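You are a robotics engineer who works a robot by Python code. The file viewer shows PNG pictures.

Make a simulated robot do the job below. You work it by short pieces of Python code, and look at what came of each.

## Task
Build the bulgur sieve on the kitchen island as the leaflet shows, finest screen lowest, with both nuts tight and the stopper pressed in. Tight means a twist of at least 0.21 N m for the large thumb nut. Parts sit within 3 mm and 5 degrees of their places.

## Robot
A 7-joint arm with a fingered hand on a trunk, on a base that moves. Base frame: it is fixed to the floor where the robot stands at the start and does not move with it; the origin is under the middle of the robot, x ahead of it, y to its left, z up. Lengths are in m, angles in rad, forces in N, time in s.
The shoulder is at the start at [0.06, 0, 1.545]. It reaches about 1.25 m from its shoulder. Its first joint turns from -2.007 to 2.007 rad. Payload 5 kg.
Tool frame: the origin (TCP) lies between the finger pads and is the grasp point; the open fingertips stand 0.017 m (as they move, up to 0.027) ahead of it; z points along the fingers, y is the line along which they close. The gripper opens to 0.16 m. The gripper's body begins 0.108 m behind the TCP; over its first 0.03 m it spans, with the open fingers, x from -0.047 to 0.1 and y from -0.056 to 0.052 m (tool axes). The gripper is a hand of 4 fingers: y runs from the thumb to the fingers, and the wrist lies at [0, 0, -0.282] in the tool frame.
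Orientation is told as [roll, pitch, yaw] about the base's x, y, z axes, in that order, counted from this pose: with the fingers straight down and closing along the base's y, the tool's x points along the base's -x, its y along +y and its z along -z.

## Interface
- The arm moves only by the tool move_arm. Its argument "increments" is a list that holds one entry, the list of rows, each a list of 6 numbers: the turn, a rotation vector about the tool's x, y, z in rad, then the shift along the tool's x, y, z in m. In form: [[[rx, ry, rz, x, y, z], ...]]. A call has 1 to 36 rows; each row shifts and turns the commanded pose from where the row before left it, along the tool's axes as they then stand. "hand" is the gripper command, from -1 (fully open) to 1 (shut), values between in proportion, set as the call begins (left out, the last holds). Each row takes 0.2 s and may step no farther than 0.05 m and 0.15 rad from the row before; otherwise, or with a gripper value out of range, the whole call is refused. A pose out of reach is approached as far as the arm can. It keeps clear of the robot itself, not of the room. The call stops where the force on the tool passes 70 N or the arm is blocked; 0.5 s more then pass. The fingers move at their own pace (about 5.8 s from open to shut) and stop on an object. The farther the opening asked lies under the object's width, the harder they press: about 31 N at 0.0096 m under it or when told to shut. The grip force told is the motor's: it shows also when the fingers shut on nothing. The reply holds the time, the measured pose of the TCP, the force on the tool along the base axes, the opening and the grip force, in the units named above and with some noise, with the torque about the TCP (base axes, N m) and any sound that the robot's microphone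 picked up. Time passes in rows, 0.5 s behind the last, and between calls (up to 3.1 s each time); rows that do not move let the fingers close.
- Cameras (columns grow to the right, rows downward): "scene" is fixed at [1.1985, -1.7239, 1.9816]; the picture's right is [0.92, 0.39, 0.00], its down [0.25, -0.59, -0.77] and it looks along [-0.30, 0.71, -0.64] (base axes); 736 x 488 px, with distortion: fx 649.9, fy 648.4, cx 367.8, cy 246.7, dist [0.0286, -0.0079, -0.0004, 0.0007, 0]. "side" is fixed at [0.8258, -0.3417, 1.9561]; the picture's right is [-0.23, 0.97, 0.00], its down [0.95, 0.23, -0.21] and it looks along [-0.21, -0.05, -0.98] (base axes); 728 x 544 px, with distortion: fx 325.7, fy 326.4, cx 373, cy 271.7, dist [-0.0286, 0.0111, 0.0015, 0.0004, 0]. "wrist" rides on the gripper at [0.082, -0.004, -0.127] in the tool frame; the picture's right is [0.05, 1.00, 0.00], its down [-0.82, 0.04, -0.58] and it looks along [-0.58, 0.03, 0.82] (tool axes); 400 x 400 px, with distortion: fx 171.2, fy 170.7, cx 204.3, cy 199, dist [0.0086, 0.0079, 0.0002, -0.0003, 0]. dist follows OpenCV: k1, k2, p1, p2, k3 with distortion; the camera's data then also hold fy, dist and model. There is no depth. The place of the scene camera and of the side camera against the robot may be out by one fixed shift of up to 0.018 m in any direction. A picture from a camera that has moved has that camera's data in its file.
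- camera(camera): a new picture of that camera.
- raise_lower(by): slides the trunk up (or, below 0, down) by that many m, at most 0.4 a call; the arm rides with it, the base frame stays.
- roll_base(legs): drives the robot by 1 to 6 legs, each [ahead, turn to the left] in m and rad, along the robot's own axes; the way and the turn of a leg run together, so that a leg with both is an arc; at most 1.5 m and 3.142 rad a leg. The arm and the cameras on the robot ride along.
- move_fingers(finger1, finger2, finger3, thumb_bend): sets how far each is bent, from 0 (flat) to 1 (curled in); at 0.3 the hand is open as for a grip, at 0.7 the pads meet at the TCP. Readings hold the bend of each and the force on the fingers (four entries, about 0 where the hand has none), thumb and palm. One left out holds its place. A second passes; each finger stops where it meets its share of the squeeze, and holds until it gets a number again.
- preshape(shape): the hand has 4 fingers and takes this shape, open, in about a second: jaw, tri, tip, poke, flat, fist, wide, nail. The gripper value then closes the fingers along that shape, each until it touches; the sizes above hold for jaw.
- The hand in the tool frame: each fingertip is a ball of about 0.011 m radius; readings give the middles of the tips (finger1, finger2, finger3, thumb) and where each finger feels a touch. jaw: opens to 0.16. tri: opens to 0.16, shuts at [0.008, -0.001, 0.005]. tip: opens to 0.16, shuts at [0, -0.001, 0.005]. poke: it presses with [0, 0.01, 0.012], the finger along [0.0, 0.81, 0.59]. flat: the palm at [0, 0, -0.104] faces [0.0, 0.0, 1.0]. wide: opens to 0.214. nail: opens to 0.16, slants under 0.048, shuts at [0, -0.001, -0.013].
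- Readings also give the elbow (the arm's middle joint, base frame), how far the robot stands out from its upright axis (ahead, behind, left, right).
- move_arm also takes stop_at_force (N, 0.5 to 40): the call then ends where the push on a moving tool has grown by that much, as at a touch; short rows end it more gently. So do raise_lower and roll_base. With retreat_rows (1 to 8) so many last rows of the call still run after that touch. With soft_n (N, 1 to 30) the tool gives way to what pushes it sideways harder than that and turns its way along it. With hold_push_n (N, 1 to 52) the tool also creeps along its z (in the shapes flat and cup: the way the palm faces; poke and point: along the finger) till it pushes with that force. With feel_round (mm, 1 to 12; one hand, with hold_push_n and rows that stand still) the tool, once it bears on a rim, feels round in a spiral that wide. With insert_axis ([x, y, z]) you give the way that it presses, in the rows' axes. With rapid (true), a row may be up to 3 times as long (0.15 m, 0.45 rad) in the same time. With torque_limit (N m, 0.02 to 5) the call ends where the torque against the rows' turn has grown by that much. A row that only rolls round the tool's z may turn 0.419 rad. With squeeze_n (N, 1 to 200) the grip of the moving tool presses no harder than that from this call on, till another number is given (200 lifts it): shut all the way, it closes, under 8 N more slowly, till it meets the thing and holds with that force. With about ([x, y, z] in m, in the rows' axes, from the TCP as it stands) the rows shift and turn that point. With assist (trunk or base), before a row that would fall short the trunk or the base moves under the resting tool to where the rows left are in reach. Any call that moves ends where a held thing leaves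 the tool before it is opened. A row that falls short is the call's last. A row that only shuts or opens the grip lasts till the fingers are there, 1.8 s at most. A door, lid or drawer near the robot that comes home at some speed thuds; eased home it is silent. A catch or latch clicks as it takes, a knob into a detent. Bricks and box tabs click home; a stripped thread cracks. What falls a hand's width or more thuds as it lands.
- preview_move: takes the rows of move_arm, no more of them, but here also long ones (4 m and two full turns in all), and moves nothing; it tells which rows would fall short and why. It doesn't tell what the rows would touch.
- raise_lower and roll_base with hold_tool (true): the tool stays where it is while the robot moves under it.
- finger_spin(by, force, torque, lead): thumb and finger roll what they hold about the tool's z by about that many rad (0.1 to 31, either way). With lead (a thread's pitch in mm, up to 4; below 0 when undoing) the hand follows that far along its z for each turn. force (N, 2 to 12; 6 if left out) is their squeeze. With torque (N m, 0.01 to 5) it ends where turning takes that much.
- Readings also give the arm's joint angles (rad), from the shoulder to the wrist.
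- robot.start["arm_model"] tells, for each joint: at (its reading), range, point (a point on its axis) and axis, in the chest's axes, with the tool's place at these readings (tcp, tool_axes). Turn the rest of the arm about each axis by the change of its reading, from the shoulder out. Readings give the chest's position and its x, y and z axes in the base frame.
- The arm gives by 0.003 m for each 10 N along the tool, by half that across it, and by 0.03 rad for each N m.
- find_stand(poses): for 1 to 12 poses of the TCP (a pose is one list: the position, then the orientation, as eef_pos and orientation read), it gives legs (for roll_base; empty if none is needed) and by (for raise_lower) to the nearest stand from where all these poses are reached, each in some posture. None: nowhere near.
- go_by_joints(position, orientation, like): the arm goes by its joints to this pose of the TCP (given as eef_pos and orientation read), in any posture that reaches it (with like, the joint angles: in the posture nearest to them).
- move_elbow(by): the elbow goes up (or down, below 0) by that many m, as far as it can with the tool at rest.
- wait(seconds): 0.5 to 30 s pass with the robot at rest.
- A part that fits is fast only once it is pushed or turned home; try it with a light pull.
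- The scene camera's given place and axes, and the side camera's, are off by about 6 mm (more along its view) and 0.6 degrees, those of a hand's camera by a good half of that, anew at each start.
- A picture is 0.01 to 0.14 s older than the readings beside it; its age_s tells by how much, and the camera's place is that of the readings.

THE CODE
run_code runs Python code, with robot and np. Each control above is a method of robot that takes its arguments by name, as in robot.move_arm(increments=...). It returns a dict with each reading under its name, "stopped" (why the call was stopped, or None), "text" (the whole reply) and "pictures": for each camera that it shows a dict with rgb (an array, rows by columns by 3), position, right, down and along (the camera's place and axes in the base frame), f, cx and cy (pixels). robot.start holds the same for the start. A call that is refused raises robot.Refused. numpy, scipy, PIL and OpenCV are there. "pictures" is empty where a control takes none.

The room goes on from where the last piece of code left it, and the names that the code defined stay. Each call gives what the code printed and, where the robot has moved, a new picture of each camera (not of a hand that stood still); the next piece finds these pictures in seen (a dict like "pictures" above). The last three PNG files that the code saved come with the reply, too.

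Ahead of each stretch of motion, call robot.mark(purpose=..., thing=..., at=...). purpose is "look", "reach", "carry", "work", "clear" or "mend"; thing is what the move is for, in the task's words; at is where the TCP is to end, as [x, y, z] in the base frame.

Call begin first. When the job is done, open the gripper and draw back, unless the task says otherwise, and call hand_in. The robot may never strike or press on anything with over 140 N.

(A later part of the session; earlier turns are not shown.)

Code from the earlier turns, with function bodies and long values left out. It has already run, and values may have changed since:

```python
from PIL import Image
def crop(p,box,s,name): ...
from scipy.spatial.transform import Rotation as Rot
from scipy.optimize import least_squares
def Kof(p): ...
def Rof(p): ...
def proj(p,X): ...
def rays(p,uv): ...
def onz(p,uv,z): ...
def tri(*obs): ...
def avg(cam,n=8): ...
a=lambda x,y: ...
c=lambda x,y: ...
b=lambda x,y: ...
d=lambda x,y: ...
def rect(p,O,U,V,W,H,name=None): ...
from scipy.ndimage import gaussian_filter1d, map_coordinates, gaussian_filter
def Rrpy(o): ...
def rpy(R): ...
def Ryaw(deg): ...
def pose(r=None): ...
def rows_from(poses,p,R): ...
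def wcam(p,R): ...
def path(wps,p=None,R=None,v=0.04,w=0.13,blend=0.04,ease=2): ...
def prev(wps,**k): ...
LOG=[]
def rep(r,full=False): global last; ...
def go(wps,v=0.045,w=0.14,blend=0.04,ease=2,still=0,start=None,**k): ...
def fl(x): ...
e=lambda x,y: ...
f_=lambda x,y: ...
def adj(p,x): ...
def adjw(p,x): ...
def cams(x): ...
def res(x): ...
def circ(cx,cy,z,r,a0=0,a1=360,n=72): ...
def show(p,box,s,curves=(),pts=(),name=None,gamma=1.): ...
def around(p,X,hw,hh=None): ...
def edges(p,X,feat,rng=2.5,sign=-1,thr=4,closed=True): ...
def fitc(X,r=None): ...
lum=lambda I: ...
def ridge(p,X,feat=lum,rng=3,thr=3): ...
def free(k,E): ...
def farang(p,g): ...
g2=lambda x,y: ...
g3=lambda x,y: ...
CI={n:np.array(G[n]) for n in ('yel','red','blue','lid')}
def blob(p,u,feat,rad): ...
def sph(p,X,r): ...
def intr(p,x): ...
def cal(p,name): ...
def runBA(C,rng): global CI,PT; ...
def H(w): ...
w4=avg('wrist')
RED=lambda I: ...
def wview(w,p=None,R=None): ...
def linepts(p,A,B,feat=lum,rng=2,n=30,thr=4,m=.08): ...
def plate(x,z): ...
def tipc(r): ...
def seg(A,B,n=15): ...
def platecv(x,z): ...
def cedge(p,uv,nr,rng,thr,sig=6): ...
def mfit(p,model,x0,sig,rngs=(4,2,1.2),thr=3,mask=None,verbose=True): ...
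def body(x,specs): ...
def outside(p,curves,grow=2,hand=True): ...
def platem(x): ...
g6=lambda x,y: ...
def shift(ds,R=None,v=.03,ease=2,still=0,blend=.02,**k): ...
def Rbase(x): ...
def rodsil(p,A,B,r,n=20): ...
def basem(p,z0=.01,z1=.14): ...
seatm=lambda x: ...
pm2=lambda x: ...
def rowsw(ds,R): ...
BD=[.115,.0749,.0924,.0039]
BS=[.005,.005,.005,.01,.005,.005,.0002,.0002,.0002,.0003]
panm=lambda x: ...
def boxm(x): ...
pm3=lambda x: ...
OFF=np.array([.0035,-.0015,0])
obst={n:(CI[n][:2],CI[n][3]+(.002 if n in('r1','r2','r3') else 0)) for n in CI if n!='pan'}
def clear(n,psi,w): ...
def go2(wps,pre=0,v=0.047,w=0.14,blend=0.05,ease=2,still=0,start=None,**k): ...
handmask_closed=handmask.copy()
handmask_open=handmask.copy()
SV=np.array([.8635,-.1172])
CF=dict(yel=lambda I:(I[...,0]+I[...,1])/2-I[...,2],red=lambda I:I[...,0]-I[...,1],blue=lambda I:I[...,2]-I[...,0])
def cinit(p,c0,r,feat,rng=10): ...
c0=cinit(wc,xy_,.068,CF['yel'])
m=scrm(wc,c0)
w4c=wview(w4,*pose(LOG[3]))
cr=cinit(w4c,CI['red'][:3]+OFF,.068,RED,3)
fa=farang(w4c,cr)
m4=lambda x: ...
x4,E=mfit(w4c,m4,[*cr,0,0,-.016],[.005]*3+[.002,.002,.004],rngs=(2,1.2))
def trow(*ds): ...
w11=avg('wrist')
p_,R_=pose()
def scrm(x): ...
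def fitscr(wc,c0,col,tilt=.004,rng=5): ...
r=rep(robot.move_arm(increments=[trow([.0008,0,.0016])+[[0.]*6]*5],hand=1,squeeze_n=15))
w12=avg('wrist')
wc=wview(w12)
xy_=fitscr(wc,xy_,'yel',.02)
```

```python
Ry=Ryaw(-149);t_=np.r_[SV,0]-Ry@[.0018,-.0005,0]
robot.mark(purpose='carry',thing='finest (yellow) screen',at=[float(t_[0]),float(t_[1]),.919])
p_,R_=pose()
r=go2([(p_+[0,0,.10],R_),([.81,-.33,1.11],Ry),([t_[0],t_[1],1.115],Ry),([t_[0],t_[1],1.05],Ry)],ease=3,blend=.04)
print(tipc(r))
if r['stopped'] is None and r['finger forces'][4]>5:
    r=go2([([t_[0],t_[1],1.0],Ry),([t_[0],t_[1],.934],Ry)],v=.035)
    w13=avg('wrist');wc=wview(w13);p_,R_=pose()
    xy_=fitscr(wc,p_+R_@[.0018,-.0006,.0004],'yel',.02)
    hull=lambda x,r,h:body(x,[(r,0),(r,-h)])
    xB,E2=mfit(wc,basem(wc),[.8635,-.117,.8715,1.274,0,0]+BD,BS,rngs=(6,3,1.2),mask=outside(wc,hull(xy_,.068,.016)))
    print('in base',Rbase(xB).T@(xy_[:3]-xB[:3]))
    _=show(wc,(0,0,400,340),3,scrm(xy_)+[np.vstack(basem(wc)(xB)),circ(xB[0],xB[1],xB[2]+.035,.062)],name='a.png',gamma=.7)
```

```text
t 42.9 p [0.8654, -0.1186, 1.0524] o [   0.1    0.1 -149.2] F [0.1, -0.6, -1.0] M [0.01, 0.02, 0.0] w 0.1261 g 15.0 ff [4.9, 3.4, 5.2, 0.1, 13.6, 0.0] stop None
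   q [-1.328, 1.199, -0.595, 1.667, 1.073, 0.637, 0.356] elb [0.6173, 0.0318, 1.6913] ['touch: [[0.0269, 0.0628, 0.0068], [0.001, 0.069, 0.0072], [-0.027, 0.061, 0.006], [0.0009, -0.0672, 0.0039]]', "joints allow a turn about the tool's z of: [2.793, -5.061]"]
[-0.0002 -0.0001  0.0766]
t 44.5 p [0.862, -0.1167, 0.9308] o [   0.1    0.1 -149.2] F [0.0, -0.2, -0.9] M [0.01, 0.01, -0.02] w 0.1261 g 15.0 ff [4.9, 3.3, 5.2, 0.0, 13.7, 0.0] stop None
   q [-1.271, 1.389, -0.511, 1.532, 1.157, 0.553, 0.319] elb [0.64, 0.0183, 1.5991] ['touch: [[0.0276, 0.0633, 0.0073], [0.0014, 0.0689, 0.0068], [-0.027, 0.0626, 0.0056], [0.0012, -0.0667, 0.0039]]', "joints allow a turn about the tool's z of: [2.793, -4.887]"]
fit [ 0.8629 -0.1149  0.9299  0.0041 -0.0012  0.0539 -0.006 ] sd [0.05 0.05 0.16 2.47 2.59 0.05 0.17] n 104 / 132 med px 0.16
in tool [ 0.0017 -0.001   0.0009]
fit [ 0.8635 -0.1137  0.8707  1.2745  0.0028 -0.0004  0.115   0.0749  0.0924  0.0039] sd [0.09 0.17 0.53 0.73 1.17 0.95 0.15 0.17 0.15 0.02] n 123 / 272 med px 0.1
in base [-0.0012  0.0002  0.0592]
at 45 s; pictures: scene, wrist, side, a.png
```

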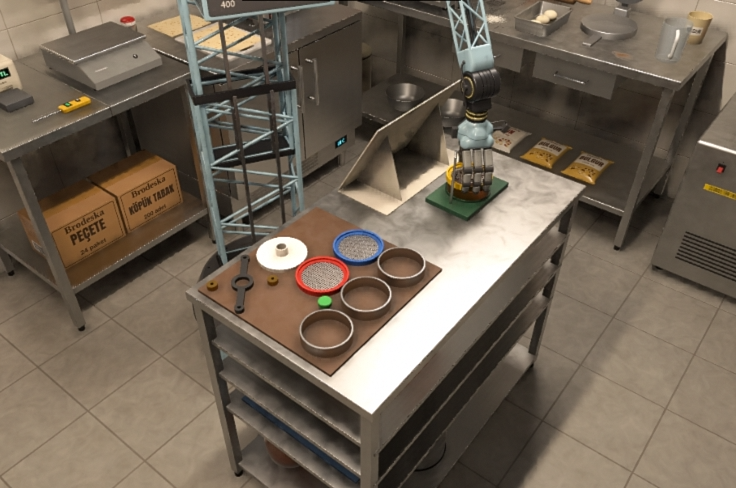

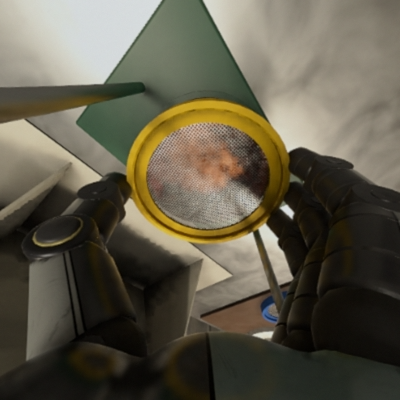

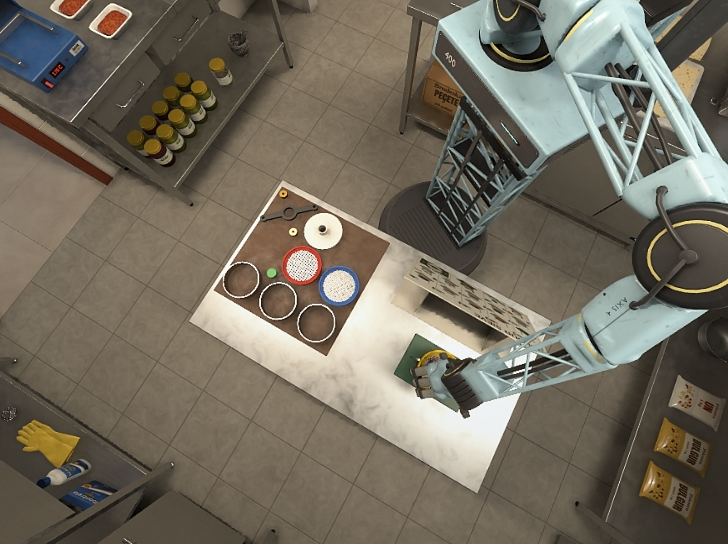

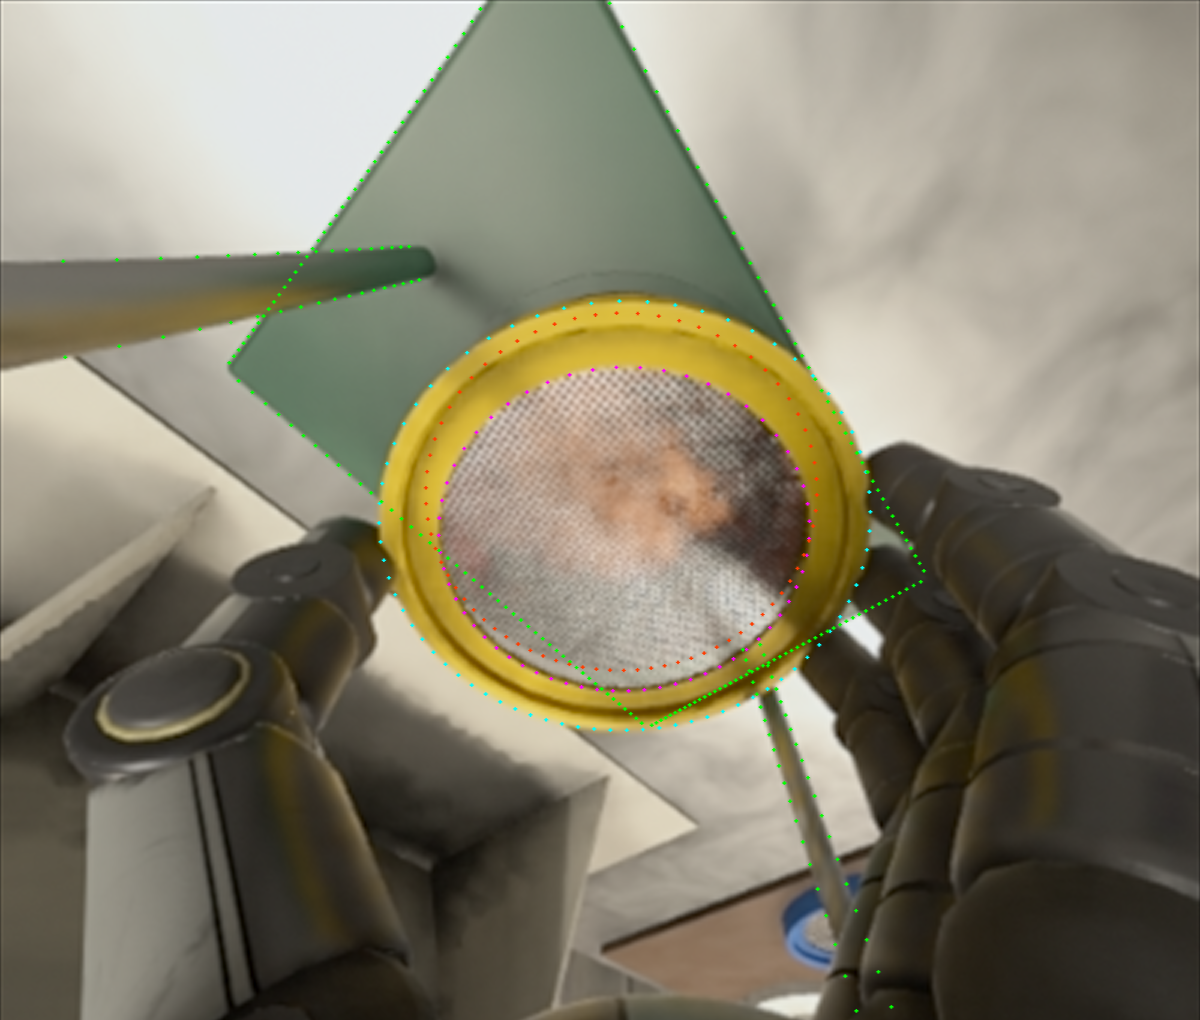

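```python
def b2w(d): return Rot.from_rotvec([0,0,1.274]).as_matrix()@np.r_[d,0][:3]
def fitbase(wc,curves,rngs=(6,3,1.2),z0=.01):
    global xB
    xB,E2=mfit(wc,basem(wc,z0),[.8635,-.116,.8712,1.274,0,0]+BD,BS,rngs=rngs,mask=outside(wc,curves));return xB
def inb(x): 
    o=Rbase(xB).T@(x[:3]-xB[:3]);print('in base',o,'tilt',x[3:5]-xB[4:6]);return o
r=rep(robot.move_arm(increments=[rowsw([b2w([.0006,-.0005,-.003]),[0,0,-.003]]+[[0,0,-.0015]]*8+[[0,0,0]]*2,Ry)],stop_at_force=7))
w13=avg('wrist');wc=wview(w13);p_,R_=pose()
xy_=fitscr(wc,p_+R_@[.0018,-.0006,.0004],'yel',.02);fitbase(wc,hull(xy_,.068,.016));_=inb(xy_)
sc7=cal(avg('scene'),'scene');_=show(sc7,around(sc7,xy_[:3],50,35),10,name='b.png',gamma=.7)
```

```text
t 47.3 p [0.864, -0.1195, 0.9194] o [  -0.2    0.1 -149.1] F [-0.6, 0.9, 1.2] M [0.11, 0.05, -0.02] w 0.1251 g 15.2 ff [4.8, 3.0, 5.4, 0.0, 13.8, 0.0] stop stopped in row 11: the force on the tool changed by as much as was asked; the commanded pose now lies on the row's line, as far along as the tool got
   q [-1.258, 1.412, -0.501, 1.508, 1.155, 0.548, 0.323] elb [0.6442, 0.015, 1.5868] ['touch: [[0.025, 0.0633, 0.0066], [0.0013, 0.0678, 0.006], [-0.0268, 0.0607, 0.0056], [0.0005, -0.0673, 0.0038]]', "joints allow a turn about the tool's z of: [2.793, -4.887]", "stopped in row 11: the force on the tool changed by as much as was asked; the commanded pose now lies on the row's line, as far along as the tool got"]
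fit [ 0.8646 -0.1171  0.919   0.0046  0.0018  0.0539 -0.0057] sd [0.05 0.05 0.15 2.52 2.5  0.05 0.16] n 96 / 132 med px 0.15
in tool [ 0.0017 -0.0018  0.0004]
fit [ 0.8643 -0.1155  0.8725  1.2757  0.0047  0.0009  0.115   0.075   0.0924  0.0039] sd [0.09 0.1  0.3  0.64 0.87 0.91 0.15 0.12 0.14 0.02] n 123 / 272 med px 0.08
in base [-0.0013 -0.0006  0.0465] tilt [-0.0001  0.0009]
at 47 s; pictures: scene, wrist, side, b.png
```

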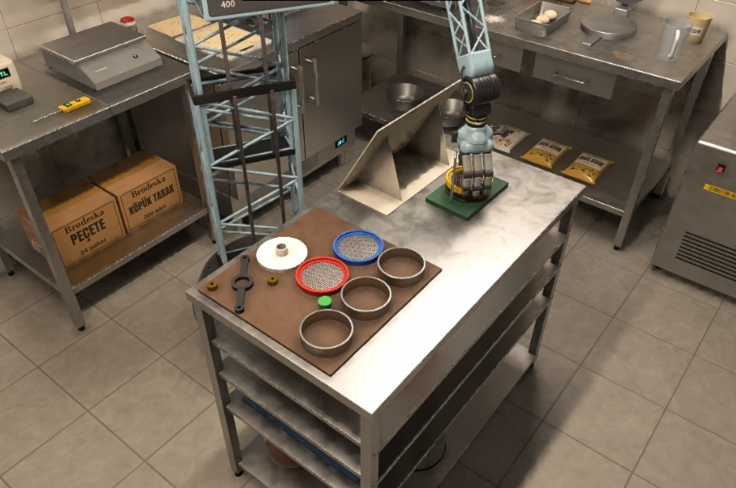

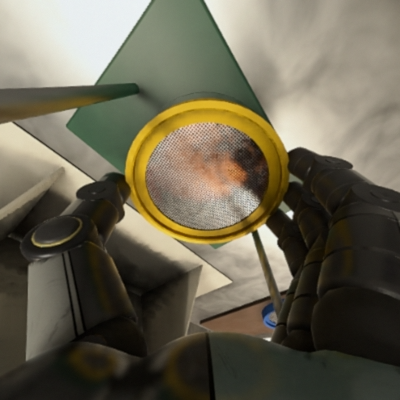

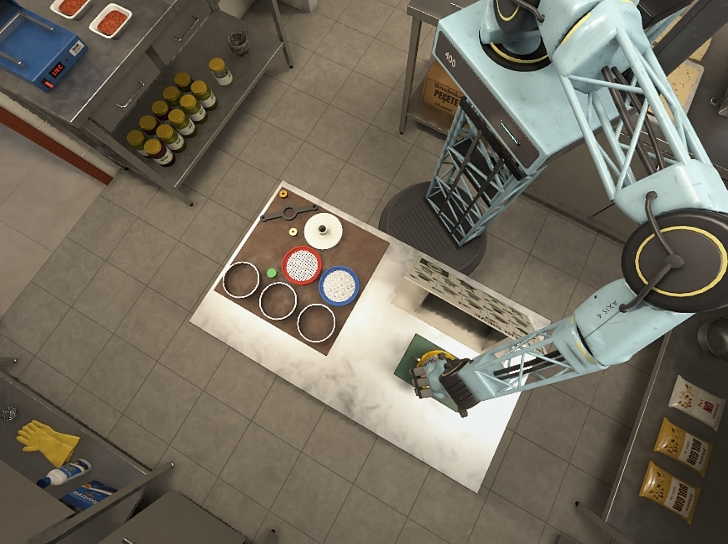

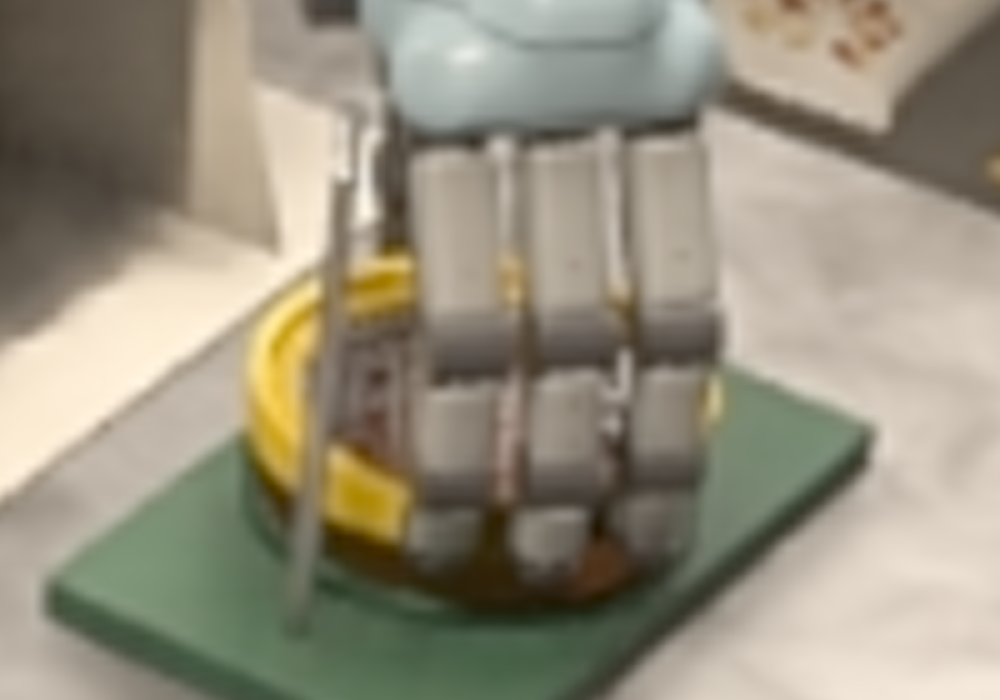

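```python
obst.pop('yel');OFF=np.array([.004,-.0005,0])
print([(psi,clear('r3',psi,.15)) for psi in(-70,-65,-60,-55)])
def leave(thing,w=.15,pre=3):
    p_,R_=pose();robot.mark(purpose='clear',thing=thing,at=fl(p_+[0,0,.0]))
    return rep(robot.move_arm(increments=[[[0.]*6]*pre],hand=H(w)))
def reach(n,psi,z,thing,zg,w=.15,c=None):
    p_,R_=pose();Rg=Ryaw(psi);t=(CI[n][:3]+OFF if c is None else np.array(c))-Rg@[0,-.001,0];y0=np.degrees(rpy(R_)[2])
    robot.mark(purpose='reach',thing=thing,at=[float(t[0]),float(t[1]),zg])
    return go2([([p_[0],p_[1],max(1.112,p_[2]+.05)],Ryaw(y0)),([.825,-.34,1.10],Ryaw(y0+.4*(psi-y0))),([t[0],t[1],z+.07],Rg),([t[0],t[1],z],Rg)],ease=3,blend=.04,hand=H(w))
r=leave('finest (yellow) screen',pre=1)
assert r['grip_width']>.14
r=reach('r3',-62,.925,'first spacer ring',.885)
handmask=handmask_open.copy()
def ringm(p,c0):
    fa=farang(p,c0)
    return lambda x:body(x,[(.06+x[5],0),(.06-x[5],0),(.058,x[6],fa-75,fa+75,30)])
def fitring(wc,c0,tilt=.004,rng=10):
    c0=np.array(c0[:3])
    if rng:
        E=free('w',ridge(wc,circ(*c0,.06),lambda I:gaussian_filter(lum(I),1),rng=rng,thr=1))
        c0=least_squares(lambda x:np.linalg.norm(onz(wc,E,x[2])[:,:2]-x[:2],axis=1)-.06,c0,loss='cauchy',f_scale=.001,x_scale=.001).x
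    m=ringm(wc,c0);x,E=mfit(wc,m,[*c0,0,0,.002,-.031],[.005]*3+[tilt,tilt,.0005,.002],rngs=(1.8,1.2,1),mask=outside(wc,[],grow=0))
    p_,R_=pose();print('in tool',R_.T@(x[:3]-p_));return x
w=avg('wrist');wc=wview(w);xr=fitring(wc,CI['r3'][:3]+OFF+[0,0,.001])
_=show(wc,(90,60,320,260),4.5,ringm(wc,xr)(xr),name='a.png',gamma=.8)
sc7=cal(avg('scene'),'scene');_=show(sc7,around(sc7,xy_[:3],50,35),10,name='b.png',gamma=.8)
```

```text
[(-70, (0.0077, 'blue')), (-65, (0.0151, 'blue')), (-60, (0.0227, 'blue')), (-55, (0.0237, 'r2'))]
t 49.0 p [0.8641, -0.1194, 0.9192] o [   0.     0.1 -149.3] F [-0.1, -1.0, 0.4] M [0.0, -0.05, 0.0] w 0.1511 g 0.1 ff [0.0, 0.0, 0.1, 0.1, 0.1, 0.1] stop None
   q [-1.26, 1.412, -0.501, 1.51, 1.155, 0.545, 0.323] elb [0.6425, 0.0154, 1.5838] ['mean force: [-0.03, 0.07, 0.4]', "joints allow a turn about the tool's z of: [2.793, -4.887]"]
t 53.8 p [0.8062, -0.5304, 0.9209] o [ -0.1   0.4 -62.1] F [-0.3, 0.1, 0.0] M [0.01, -0.01, 0.01] w 0.1508 g 0.0 ff [0.0, 0.1, 0.0, 0.0, 0.1, 0.0] stop None
   q [-0.466, 1.361, -0.26, 1.433, 0.646, 0.44, -1.468] elb [0.6593, -0.3617, 1.6065] ["joints allow a turn about the tool's z of: [4.712, -2.793]"]
fit [ 0.8051 -0.5285  0.8927  0.0001  0.0092  0.002  -0.0319] sd [0.05 0.04 0.11 2.09 2.14 0.03 0.25] n 152 / 174 med px 0.11
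in tool [ 0.0019 -0.      0.0282]
at 54 s; pictures: scene, wrist, side, a.png, b.png
```

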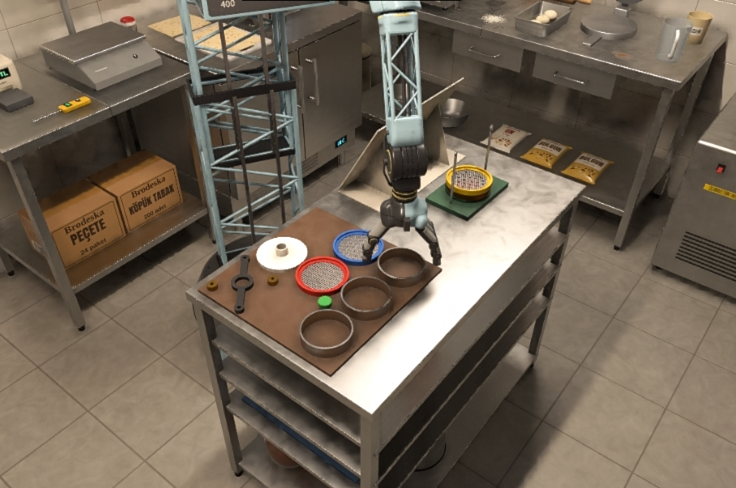

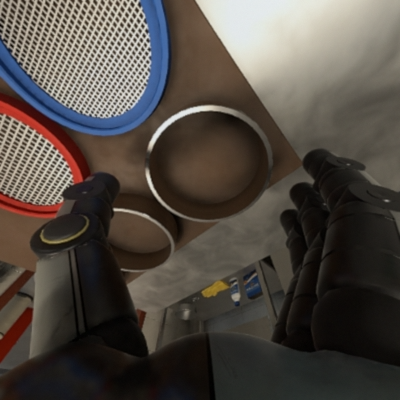

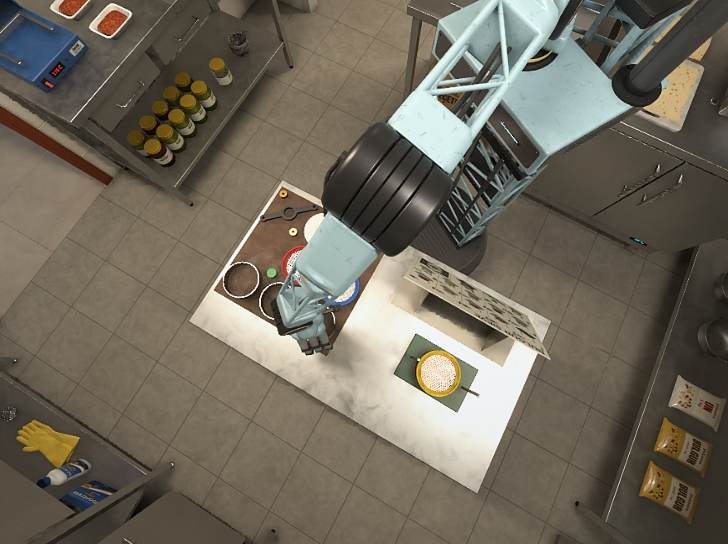

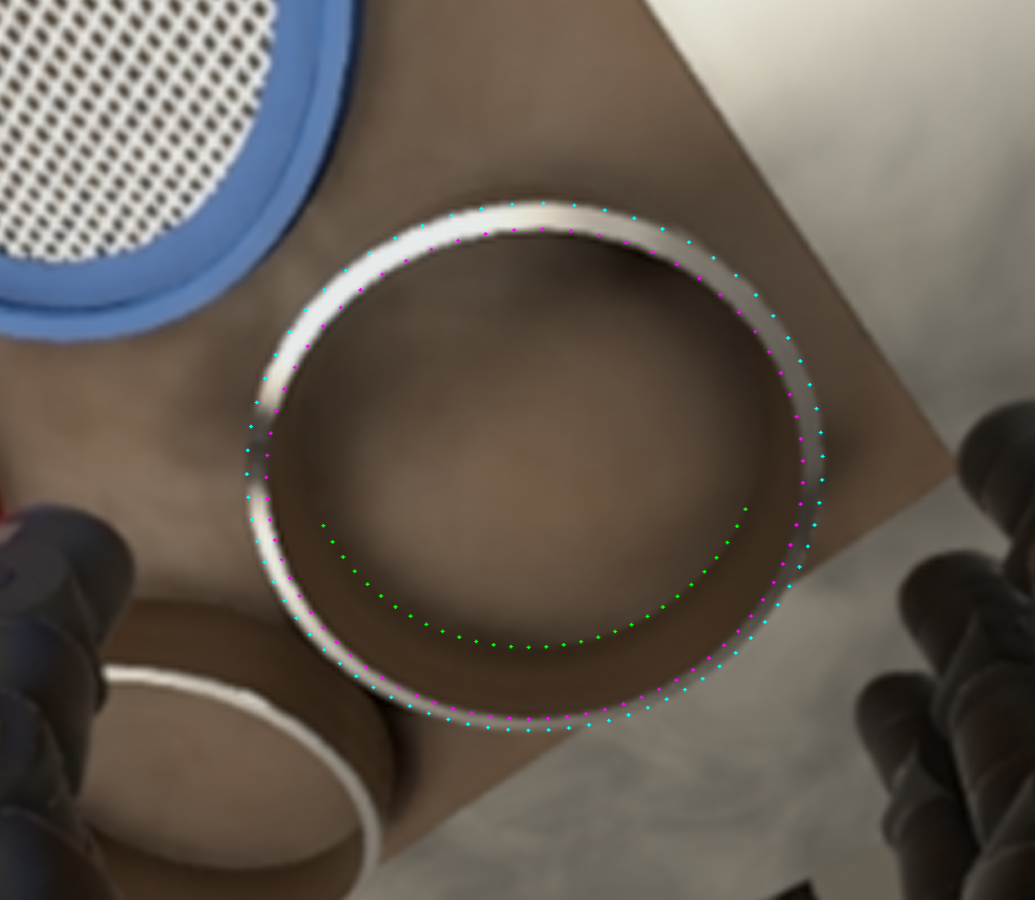

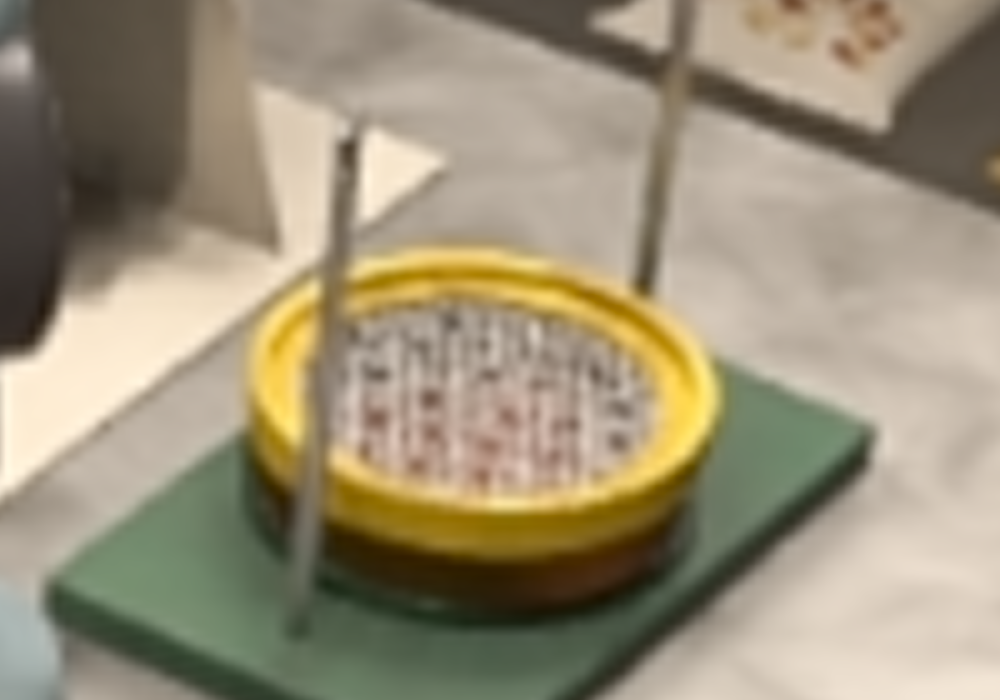

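```python
def grab(x,ztop,sq=15):
    p_,R_=pose();o=R_.T@(x[:3]-p_);dz=o[2]-ztop
    r=rep(robot.move_arm(increments=[trow([o[0],o[1]+.001,dz*.4],[0,0,dz*.4],[0,0,dz*.2])+[[0.]*6]*5],hand=1,squeeze_n=sq))
    print(tipc(r));return r
def carry(thing,o,zh,zend,psi=-65,sv=None):
    p_,R_=pose();Rg=Ryaw(psi);t_=np.r_[SV if sv is None else sv,0]-Rg@[o[0],o[1],0];y0=np.degrees(rpy(R_)[2])
    robot.mark(purpose='carry',thing=thing,at=[float(t_[0]),float(t_[1]),zend])
    r=go2([(p_+[0,0,.09],Ryaw(y0)),([.825,-.34,1.12],Rg),([t_[0],t_[1],1.125],Rg),([t_[0],t_[1],max(zh,1.07)],Rg)],ease=3,blend=.04)
    assert r['stopped'] is None and r['finger forces'][4]>3
    if zh<1.07: r=go2([([t_[0],t_[1],(zh+1.07)/2],Rg),([t_[0],t_[1],zh],Rg)],v=.035)
    return r
r=grab(xr,-.005)
handmask=handmask_closed.copy()
w=avg('wrist');wc=wview(w);xr=fitring(wc,xr,.02,5);p_,R_=pose();oT=R_.T@(xr[:3]-p_)
assert abs(oT[0])<.006 and -.009<oT[2]<-.001 and r['finger forces'][4]>1
r=carry('first spacer ring',oT,.955,.940)
w=avg('wrist');wc=wview(w);p_,R_=pose();xr=fitring(wc,p_+R_@oT,.02,0)
def stackhull(h): return [circ(*SV,.871+h,.07),circ(*SV,.871,.07)]
fitbase(wc,hull(xr,.062,.032)+stackhull(.046));_=inb(xr)
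_=show(wc,(40,0,400,300),3.3,ringm(wc,xr)(xr)+[np.vstack(basem(wc)(xB)),circ(xB[0],xB[1],xB[2]+.046,.068),circ(xB[0],xB[1],xB[2]+.0402,.0538)],name='a.png',gamma=.7)
```

```text
t 55.8 p [0.8044, -0.5272, 0.889] o [ -0.1   0.4 -62.1] F [-0.2, 0.0, -0.6] M [0.0, 0.05, 0.03] w 0.1166 g 0.0 ff [0.0, 0.0, 0.7, 0.1, 0.5, 0.1] stop None
   q [-0.459, 1.419, -0.246, 1.384, 0.641, 0.424, -1.457] elb [0.66, -0.3674, 1.5804] ['mean force: [0.06, 0.04, 0.01]', 'touch: [-, -, [-0.0272, 0.0548, 0.0063], [-0.0004, -0.0625, 0.0022]]', "joints allow a turn about the tool's z of: [4.712, -2.793]"]
[-0.0002 -0.0017  0.0729]
fit [ 0.8021 -0.5288  0.8939  0.0006  0.0117  0.002  -0.0319] sd [0.05 0.06 0.14 2.26 2.14 0.03 0.2 ] n 115 / 174 med px 0.09
in tool [-0.0003 -0.0028 -0.0049]
Traceback (most recent call last):
  File "code32", line 16, in <module>
    assert abs(oT[0])<.006 and -.009<oT[2]<-.001 and r['finger forces'][4]>1
           ^^^^^^^^^^^^^^^^^^^^^^^^^^^^^^^^^^^^^^^^^^^^^^^^^^^^^^^^^^^^^^^^^
AssertionError
at 56 s; pictures: scene, wrist, side
```

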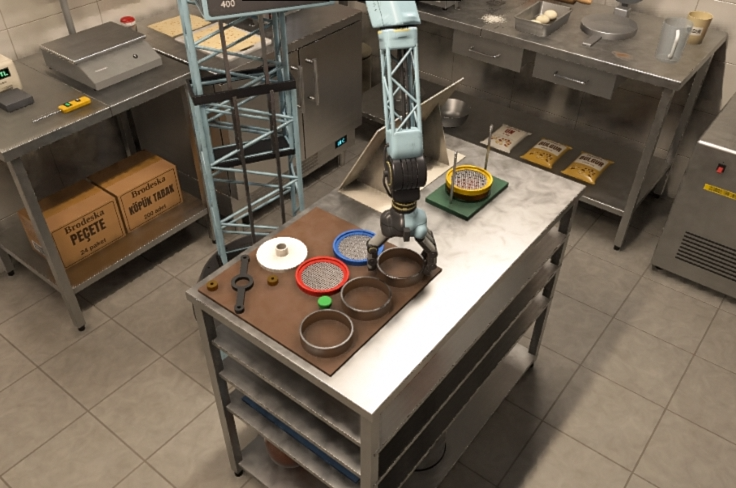

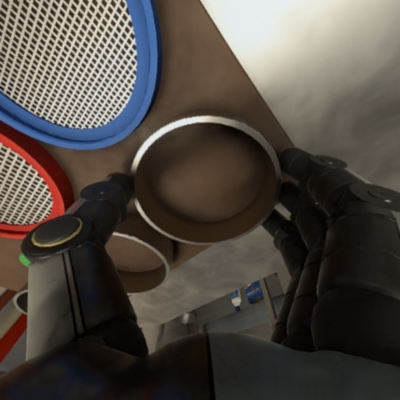

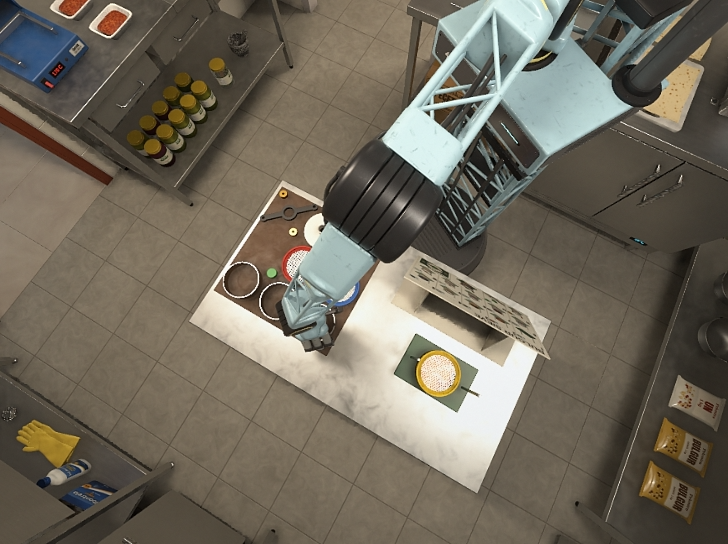

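```python
r=rep(robot.wait(seconds=.5));print(tipc(r))
w=avg('wrist');wc=wview(w);xr=fitring(wc,xr,.02,5);p_,R_=pose();oT=R_.T@(xr[:3]-p_)
assert abs(oT[0])<.006 and -.009<oT[2]<-.001 and r['finger forces'][4]>4
r=carry('first spacer ring',oT,.957,.940)
w=avg('wrist');wc=wview(w);p_,R_=pose();xr=fitring(wc,p_+R_@oT,.02,0)
def stackhull(h): return [circ(*SV,.871+h,.07),circ(*SV,.871,.07)]
fitbase(wc,hull(xr,.062,.032)+stackhull(.046));_=inb(xr)
_=show(wc,(40,0,400,300),3.3,ringm(wc,xr)(xr)+[np.vstack(basem(wc)(xB)),circ(xB[0],xB[1],xB[2]+.046,.068),circ(xB[0],xB[1],xB[2]+.0402,.0538)],name='a.png',gamma=.7)
```

```text
t 56.3 p [0.8042, -0.5272, 0.8889] o [  0.1   0.3 -61.9] F [-0.2, -0.3, 0.0] M [0.01, -0.02, 0.03] w 0.1142 g 15.0 ff [2.4, 0.5, 1.6, 0.1, 4.7, 0.0] stop None
   q [-0.457, 1.421, -0.246, 1.384, 0.641, 0.424, -1.457] elb [0.66, -0.3674, 1.5804] ['mean force: [0.02, 0.59, -0.31]', 'touch: [[0.0268, 0.0555, 0.0068], [0.0006, 0.0614, 0.0071], [-0.0276, 0.0561, 0.006], [0.0002, -0.061, 0.0022]]']
[-0.0028 -0.0006  0.0717]
fit [ 0.8024 -0.5285  0.8941  0.0008  0.0105  0.002  -0.032 ] sd [0.05 0.06 0.14 2.25 2.14 0.03 0.19] n 115 / 174 med px 0.1
in tool [-0.0003 -0.0022 -0.0052]
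t 60.1 p [0.8658, -0.1139, 1.0721] o [  0.1  -0.1 -65.1] F [0.4, 0.0, -0.8] M [0.01, -0.03, 0.01] w 0.1108 g 15.5 ff [6.2, 3.5, 5.5, 0.0, 15.4, 0.0] stop None
   q [-1.171, 1.084, -0.36, 1.684, 0.695, 0.503, -0.86] elb [0.6231, -0.034, 1.7377] ['touch: [[0.0277, 0.0557, 0.0063], [0.0, 0.0608, 0.0067], [-0.027, 0.056, 0.0068], [0.0, -0.0602, 0.0024]]', "joints allow a turn about the tool's z of: [4.189, -3.491]"]
t 61.8 p [0.8675, -0.1169, 0.9544] o [  0.1  -0.1 -65.1] F [-0.5, 0.1, -1.3] M [0.0, -0.02, -0.02] w 0.1108 g 14.8 ff [6.2, 3.5, 5.6, 0.0, 15.4, 0.0] stop None
   q [-1.112, 1.283, -0.286, 1.552, 0.73, 0.417, -0.883] elb [0.6599, -0.048, 1.6453] ['touch: [[0.0285, 0.0551, 0.0062], [0.0001, 0.0618, 0.0073], [-0.027, 0.0561, 0.0054], [0.0004, -0.0613, 0.0022]]', "joints allow a turn about the tool's z of: [4.189, -3.491]"]
fit [ 0.866  -0.118   0.9595 -0.0081  0.0075  0.0018 -0.0317] sd [0.05 0.05 0.14 2.35 1.89 0.03 0.16] n 118 / 174 med px 0.12
in tool [-0.0004 -0.0018 -0.0051]
fit [ 0.8631 -0.1175  0.8705  1.2725 -0.0013  0.0015  0.115   0.0749  0.0923  0.0039] sd [0.14 0.16 0.68 0.58 0.81 1.72 0.15 0.17 0.16 0.02] n 132 / 272 med px 0.09
in base [ 0.0002 -0.0029  0.089 ] tilt [-0.0068  0.006 ]
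at 62 s; pictures: scene, wrist, side, a.png
```

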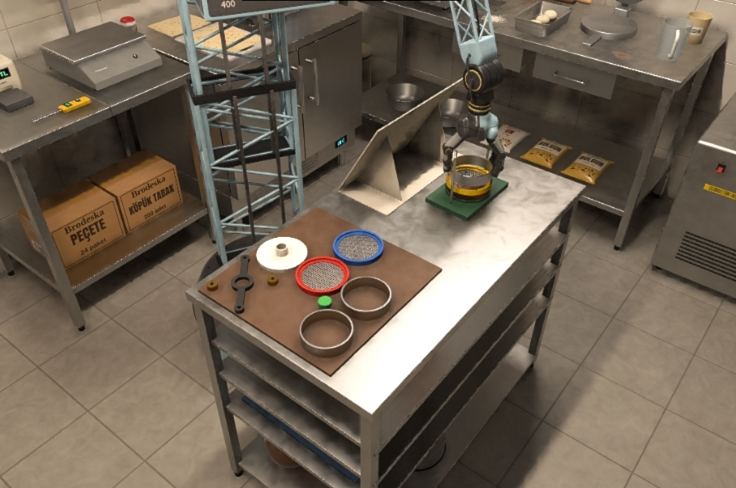

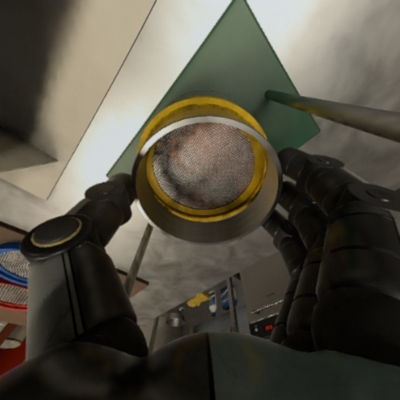

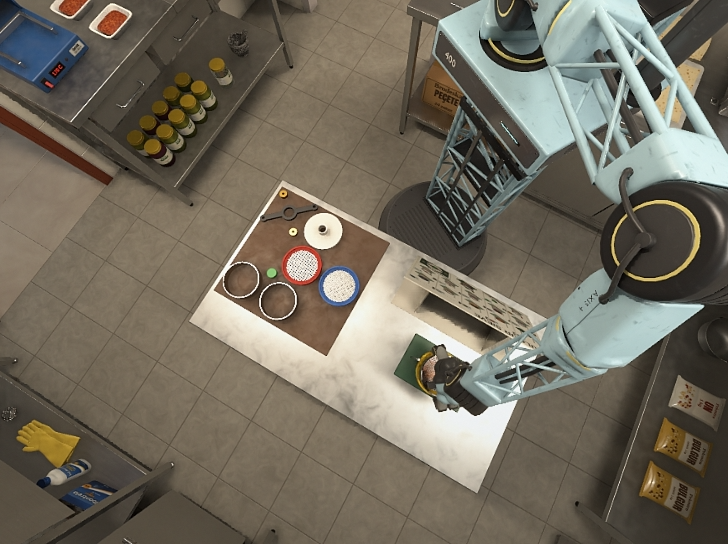

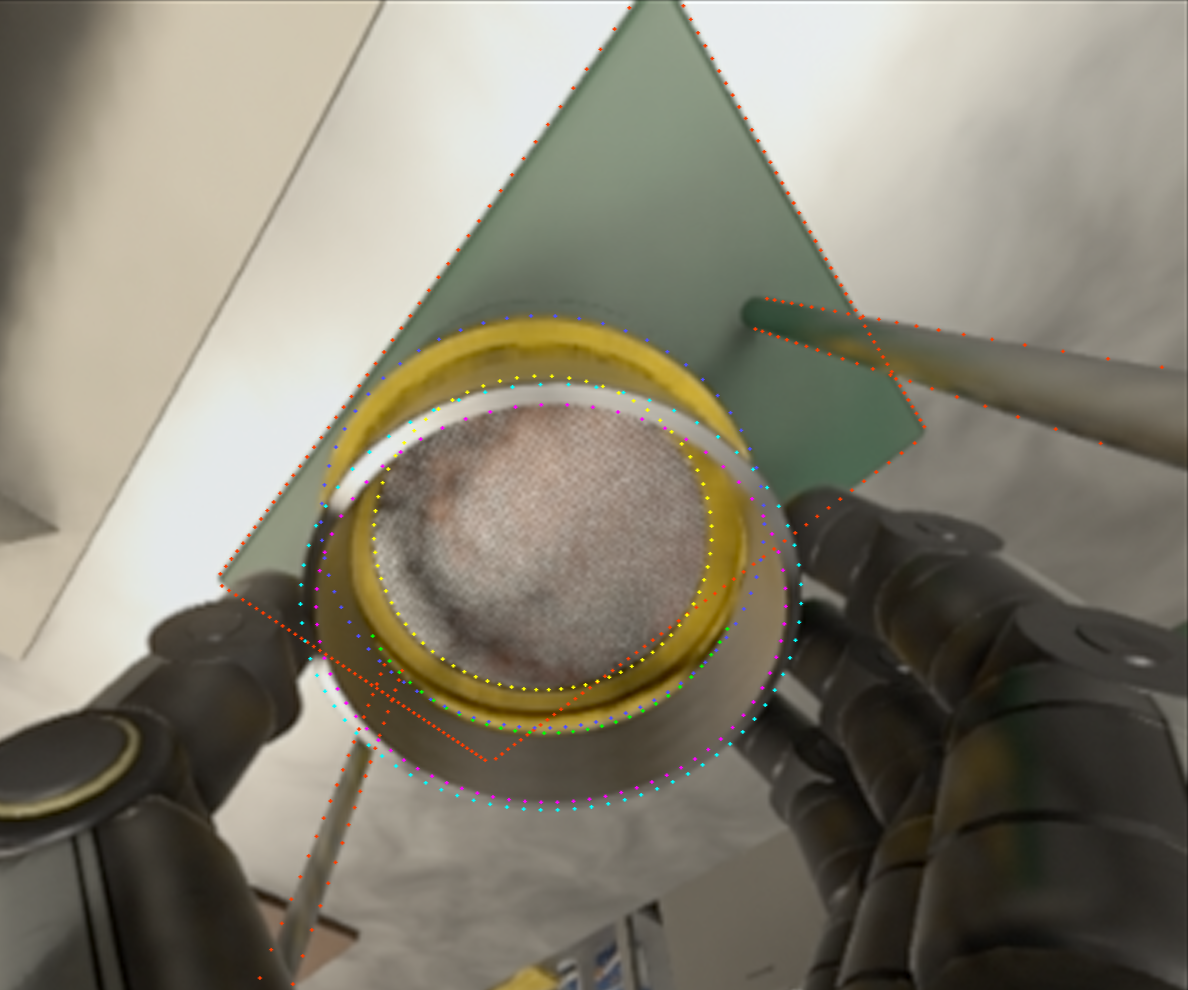

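```python
def setdown(o,target,ztop,R=None,F=7):
    R=pose()[1];dz=o[2]-ztop;fast=max(dz-.008,0.001)
    rows=[b2w([target[0]-o[0],target[1]-o[1],-fast*.5]),[0,0,-fast*.5]]+[[0,0,-.0016]]*9+[[0,0,0]]*2
    return rep(robot.move_arm(increments=[rowsw(rows,R)],stop_at_force=F))
o=inb(xr);r=setdown(o,[-.0002,-.0004],.0725)
w=avg('wrist');wc=wview(w);p_,R_=pose();xr=fitring(wc,p_+R_@oT,.02,0)
fitbase(wc,hull(xr,.062,.032)+stackhull(.046));_=inb(xr)
_=show(wc,(100,70,310,260),5,[],name='a.png',gamma=.7)
```

```text
in base [ 0.0002 -0.0029  0.089 ] tilt [-0.0068  0.006 ]
t 64.3 p [0.8634, -0.1157, 0.9377] o [  0.2  -0.1 -65.1] F [1.3, 0.6, -0.1] M [0.09, -0.08, 0.03] w 0.1104 g 14.5 ff [6.2, 3.8, 5.8, 0.1, 15.5, 0.1] stop stopped in row 10: the force on the tool changed by as much as was asked; the commanded pose now lies on the row's line, as far along as the tool got
   q [-1.108, 1.309, -0.279, 1.543, 0.752, 0.398, -0.904] elb [0.6629, -0.0461, 1.6319] ['touch: [[0.0284, 0.0546, 0.006], [0.0001, 0.061, 0.0072], [-0.0264, 0.0564, 0.0064], [0.0002, -0.0616, 0.0028]]', "joints allow a turn about the tool's z of: [4.189, -3.491]", "stopped in row 10: the force on the tool changed by as much as was asked; the commanded pose now lies on the row's line, as far along as the tool got"]
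fit [ 0.8618 -0.117   0.9429  0.0052  0.0067  0.0018 -0.0316] sd [0.05 0.05 0.14 2.25 1.77 0.03 0.15] n 119 / 174 med px 0.11
in tool [-0.0005 -0.002  -0.0052]
fit [ 0.8633 -0.1168  0.8707  1.2734 -0.0015  0.0011  0.115   0.075   0.0923  0.0039] sd [0.13 0.16 0.64 0.6  0.9  1.81 0.15 0.16 0.15 0.03] n 126 / 272 med px 0.09
in base [-0.0007  0.0015  0.0722] tilt [0.0066 0.0056]
at 64 s; pictures: scene, wrist, side, a.png
```

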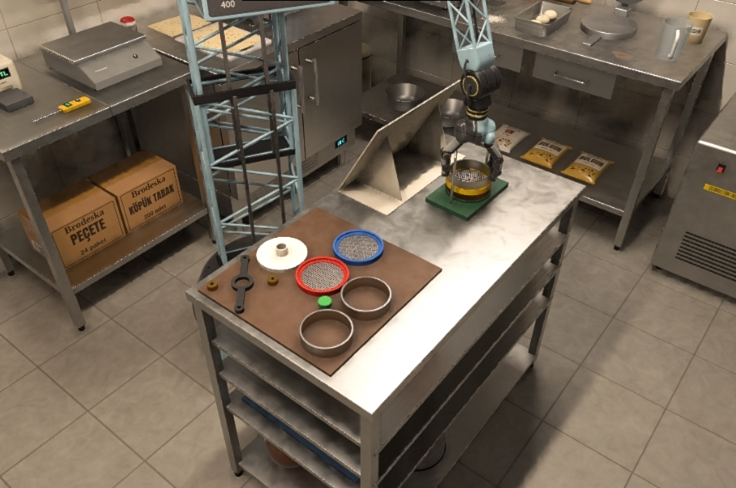

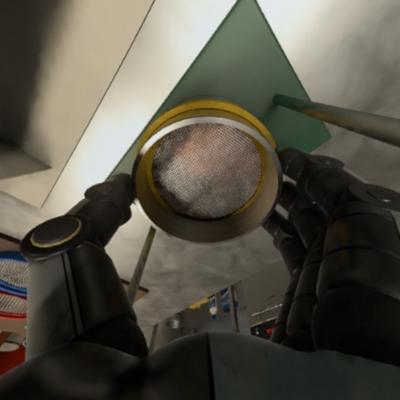

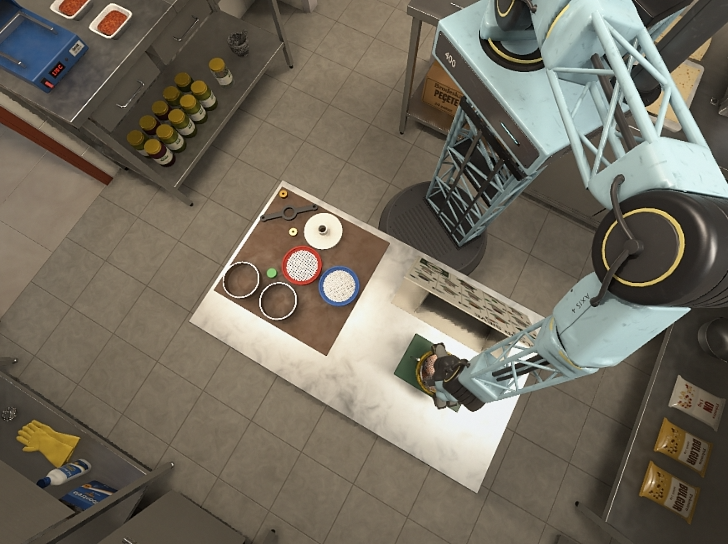

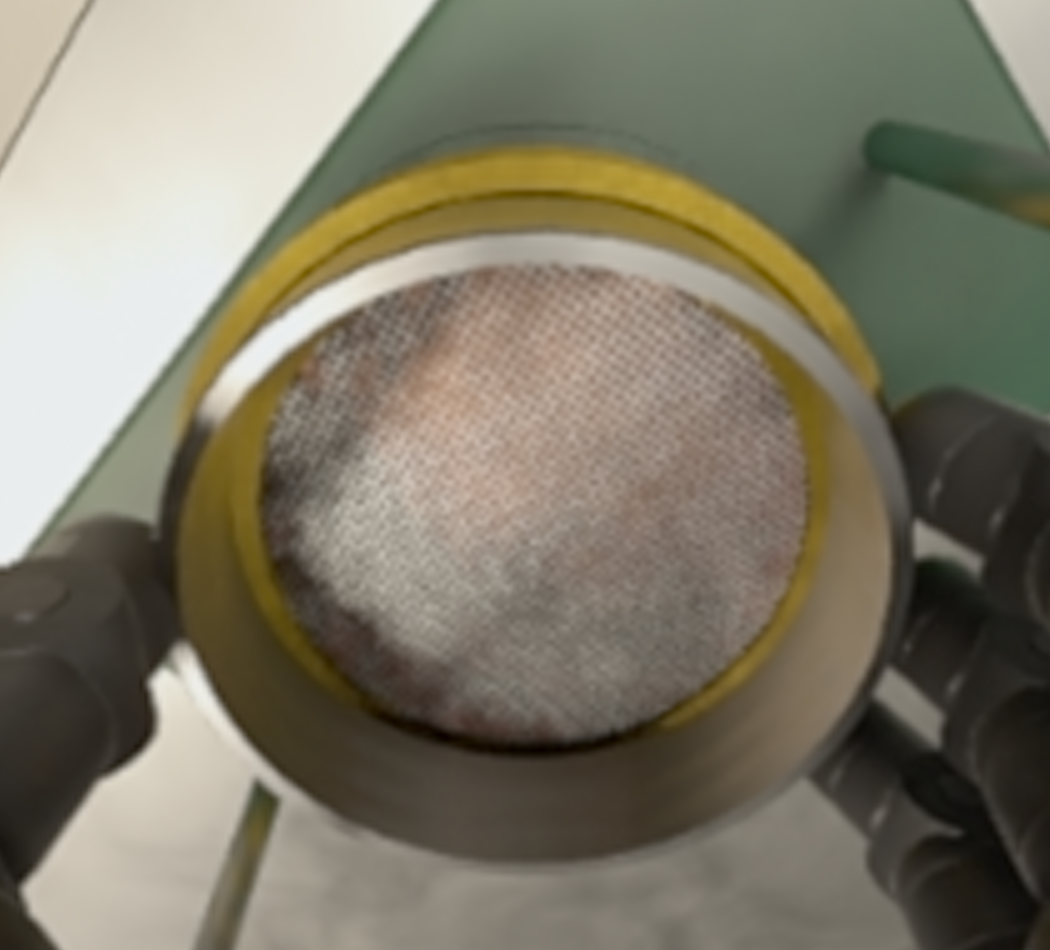

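```python
obst.pop('r3');print([(psi,clear('blue',psi,.152)) for psi in(-70,-65,-60)])
r=leave('first spacer ring',pre=1);assert r['grip_width']>.135
r=reach('blue',-65,.912,'middle (blue) screen',.878,w=.153)
handmask=handmask_open.copy()
w=avg('wrist');wc=wview(w);xs=fitscr(wc,CI['blue'][:3]+OFF+[0,0,.002],'blue',rng=10)
_=show(wc,(90,60,320,260),4.5,scrm(xs),name='a.png',gamma=.8)
sc7=cal(avg('scene'),'scene');sd7=cal(avg('side'),'side')
Image.fromarray(np.hstack([show(sc7,around(sc7,[*SV,.93],45,40),7,gamma=.8),show(sd7,around(sd7,[*SV,.93],45,40),7)])).save('b.png')
```

```text
[(-70, (0.039, 'lid')), (-65, (0.0324, 'red')), (-60, (0.0247, 'red'))]
t 66.2 p [0.8634, -0.1157, 0.9372] o [  0.1  -0.1 -65.1] F [-0.3, 0.3, -0.1] M [0.0, 0.0, 0.04] w 0.1494 g 0.0 ff [0.1, 0.0, 0.1, 0.0, 0.1, 0.0] stop None
   q [-1.11, 1.311, -0.281, 1.541, 0.752, 0.4, -0.902] elb [0.661, -0.0486, 1.6333] ['mean force: [-0.17, -0.04, -0.02]', "joints allow a turn about the tool's z of: [4.189, -3.491]"]
t 70.5 p [0.6687, -0.4892, 0.9153] o [ -0.1   0.  -65.1] F [0.3, -0.2, 0.3] M [-0.02, 0.06, -0.04] w 0.151 g 0.1 ff [0.1, 0.0, 0.0, 0.1, 0.0, 0.0] stop None
   q [-0.284, 1.264, -0.056, 1.81, 0.642, 0.087, -1.6] elb [0.6177, -0.4305, 1.6528] ["joints allow a turn about the tool's z of: [5.236, -3.142]"]
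fit [ 0.6665 -0.4903  0.8787  0.0002  0.0066  0.0536 -0.008 ] sd [0.06 0.06 0.13 2.37 2.33 0.07 0.21] n 124 / 132 med px 0.16
in tool [-0.0001 -0.0024  0.0366]
at 71 s; pictures: scene, wrist, side, a.png, b.png
```

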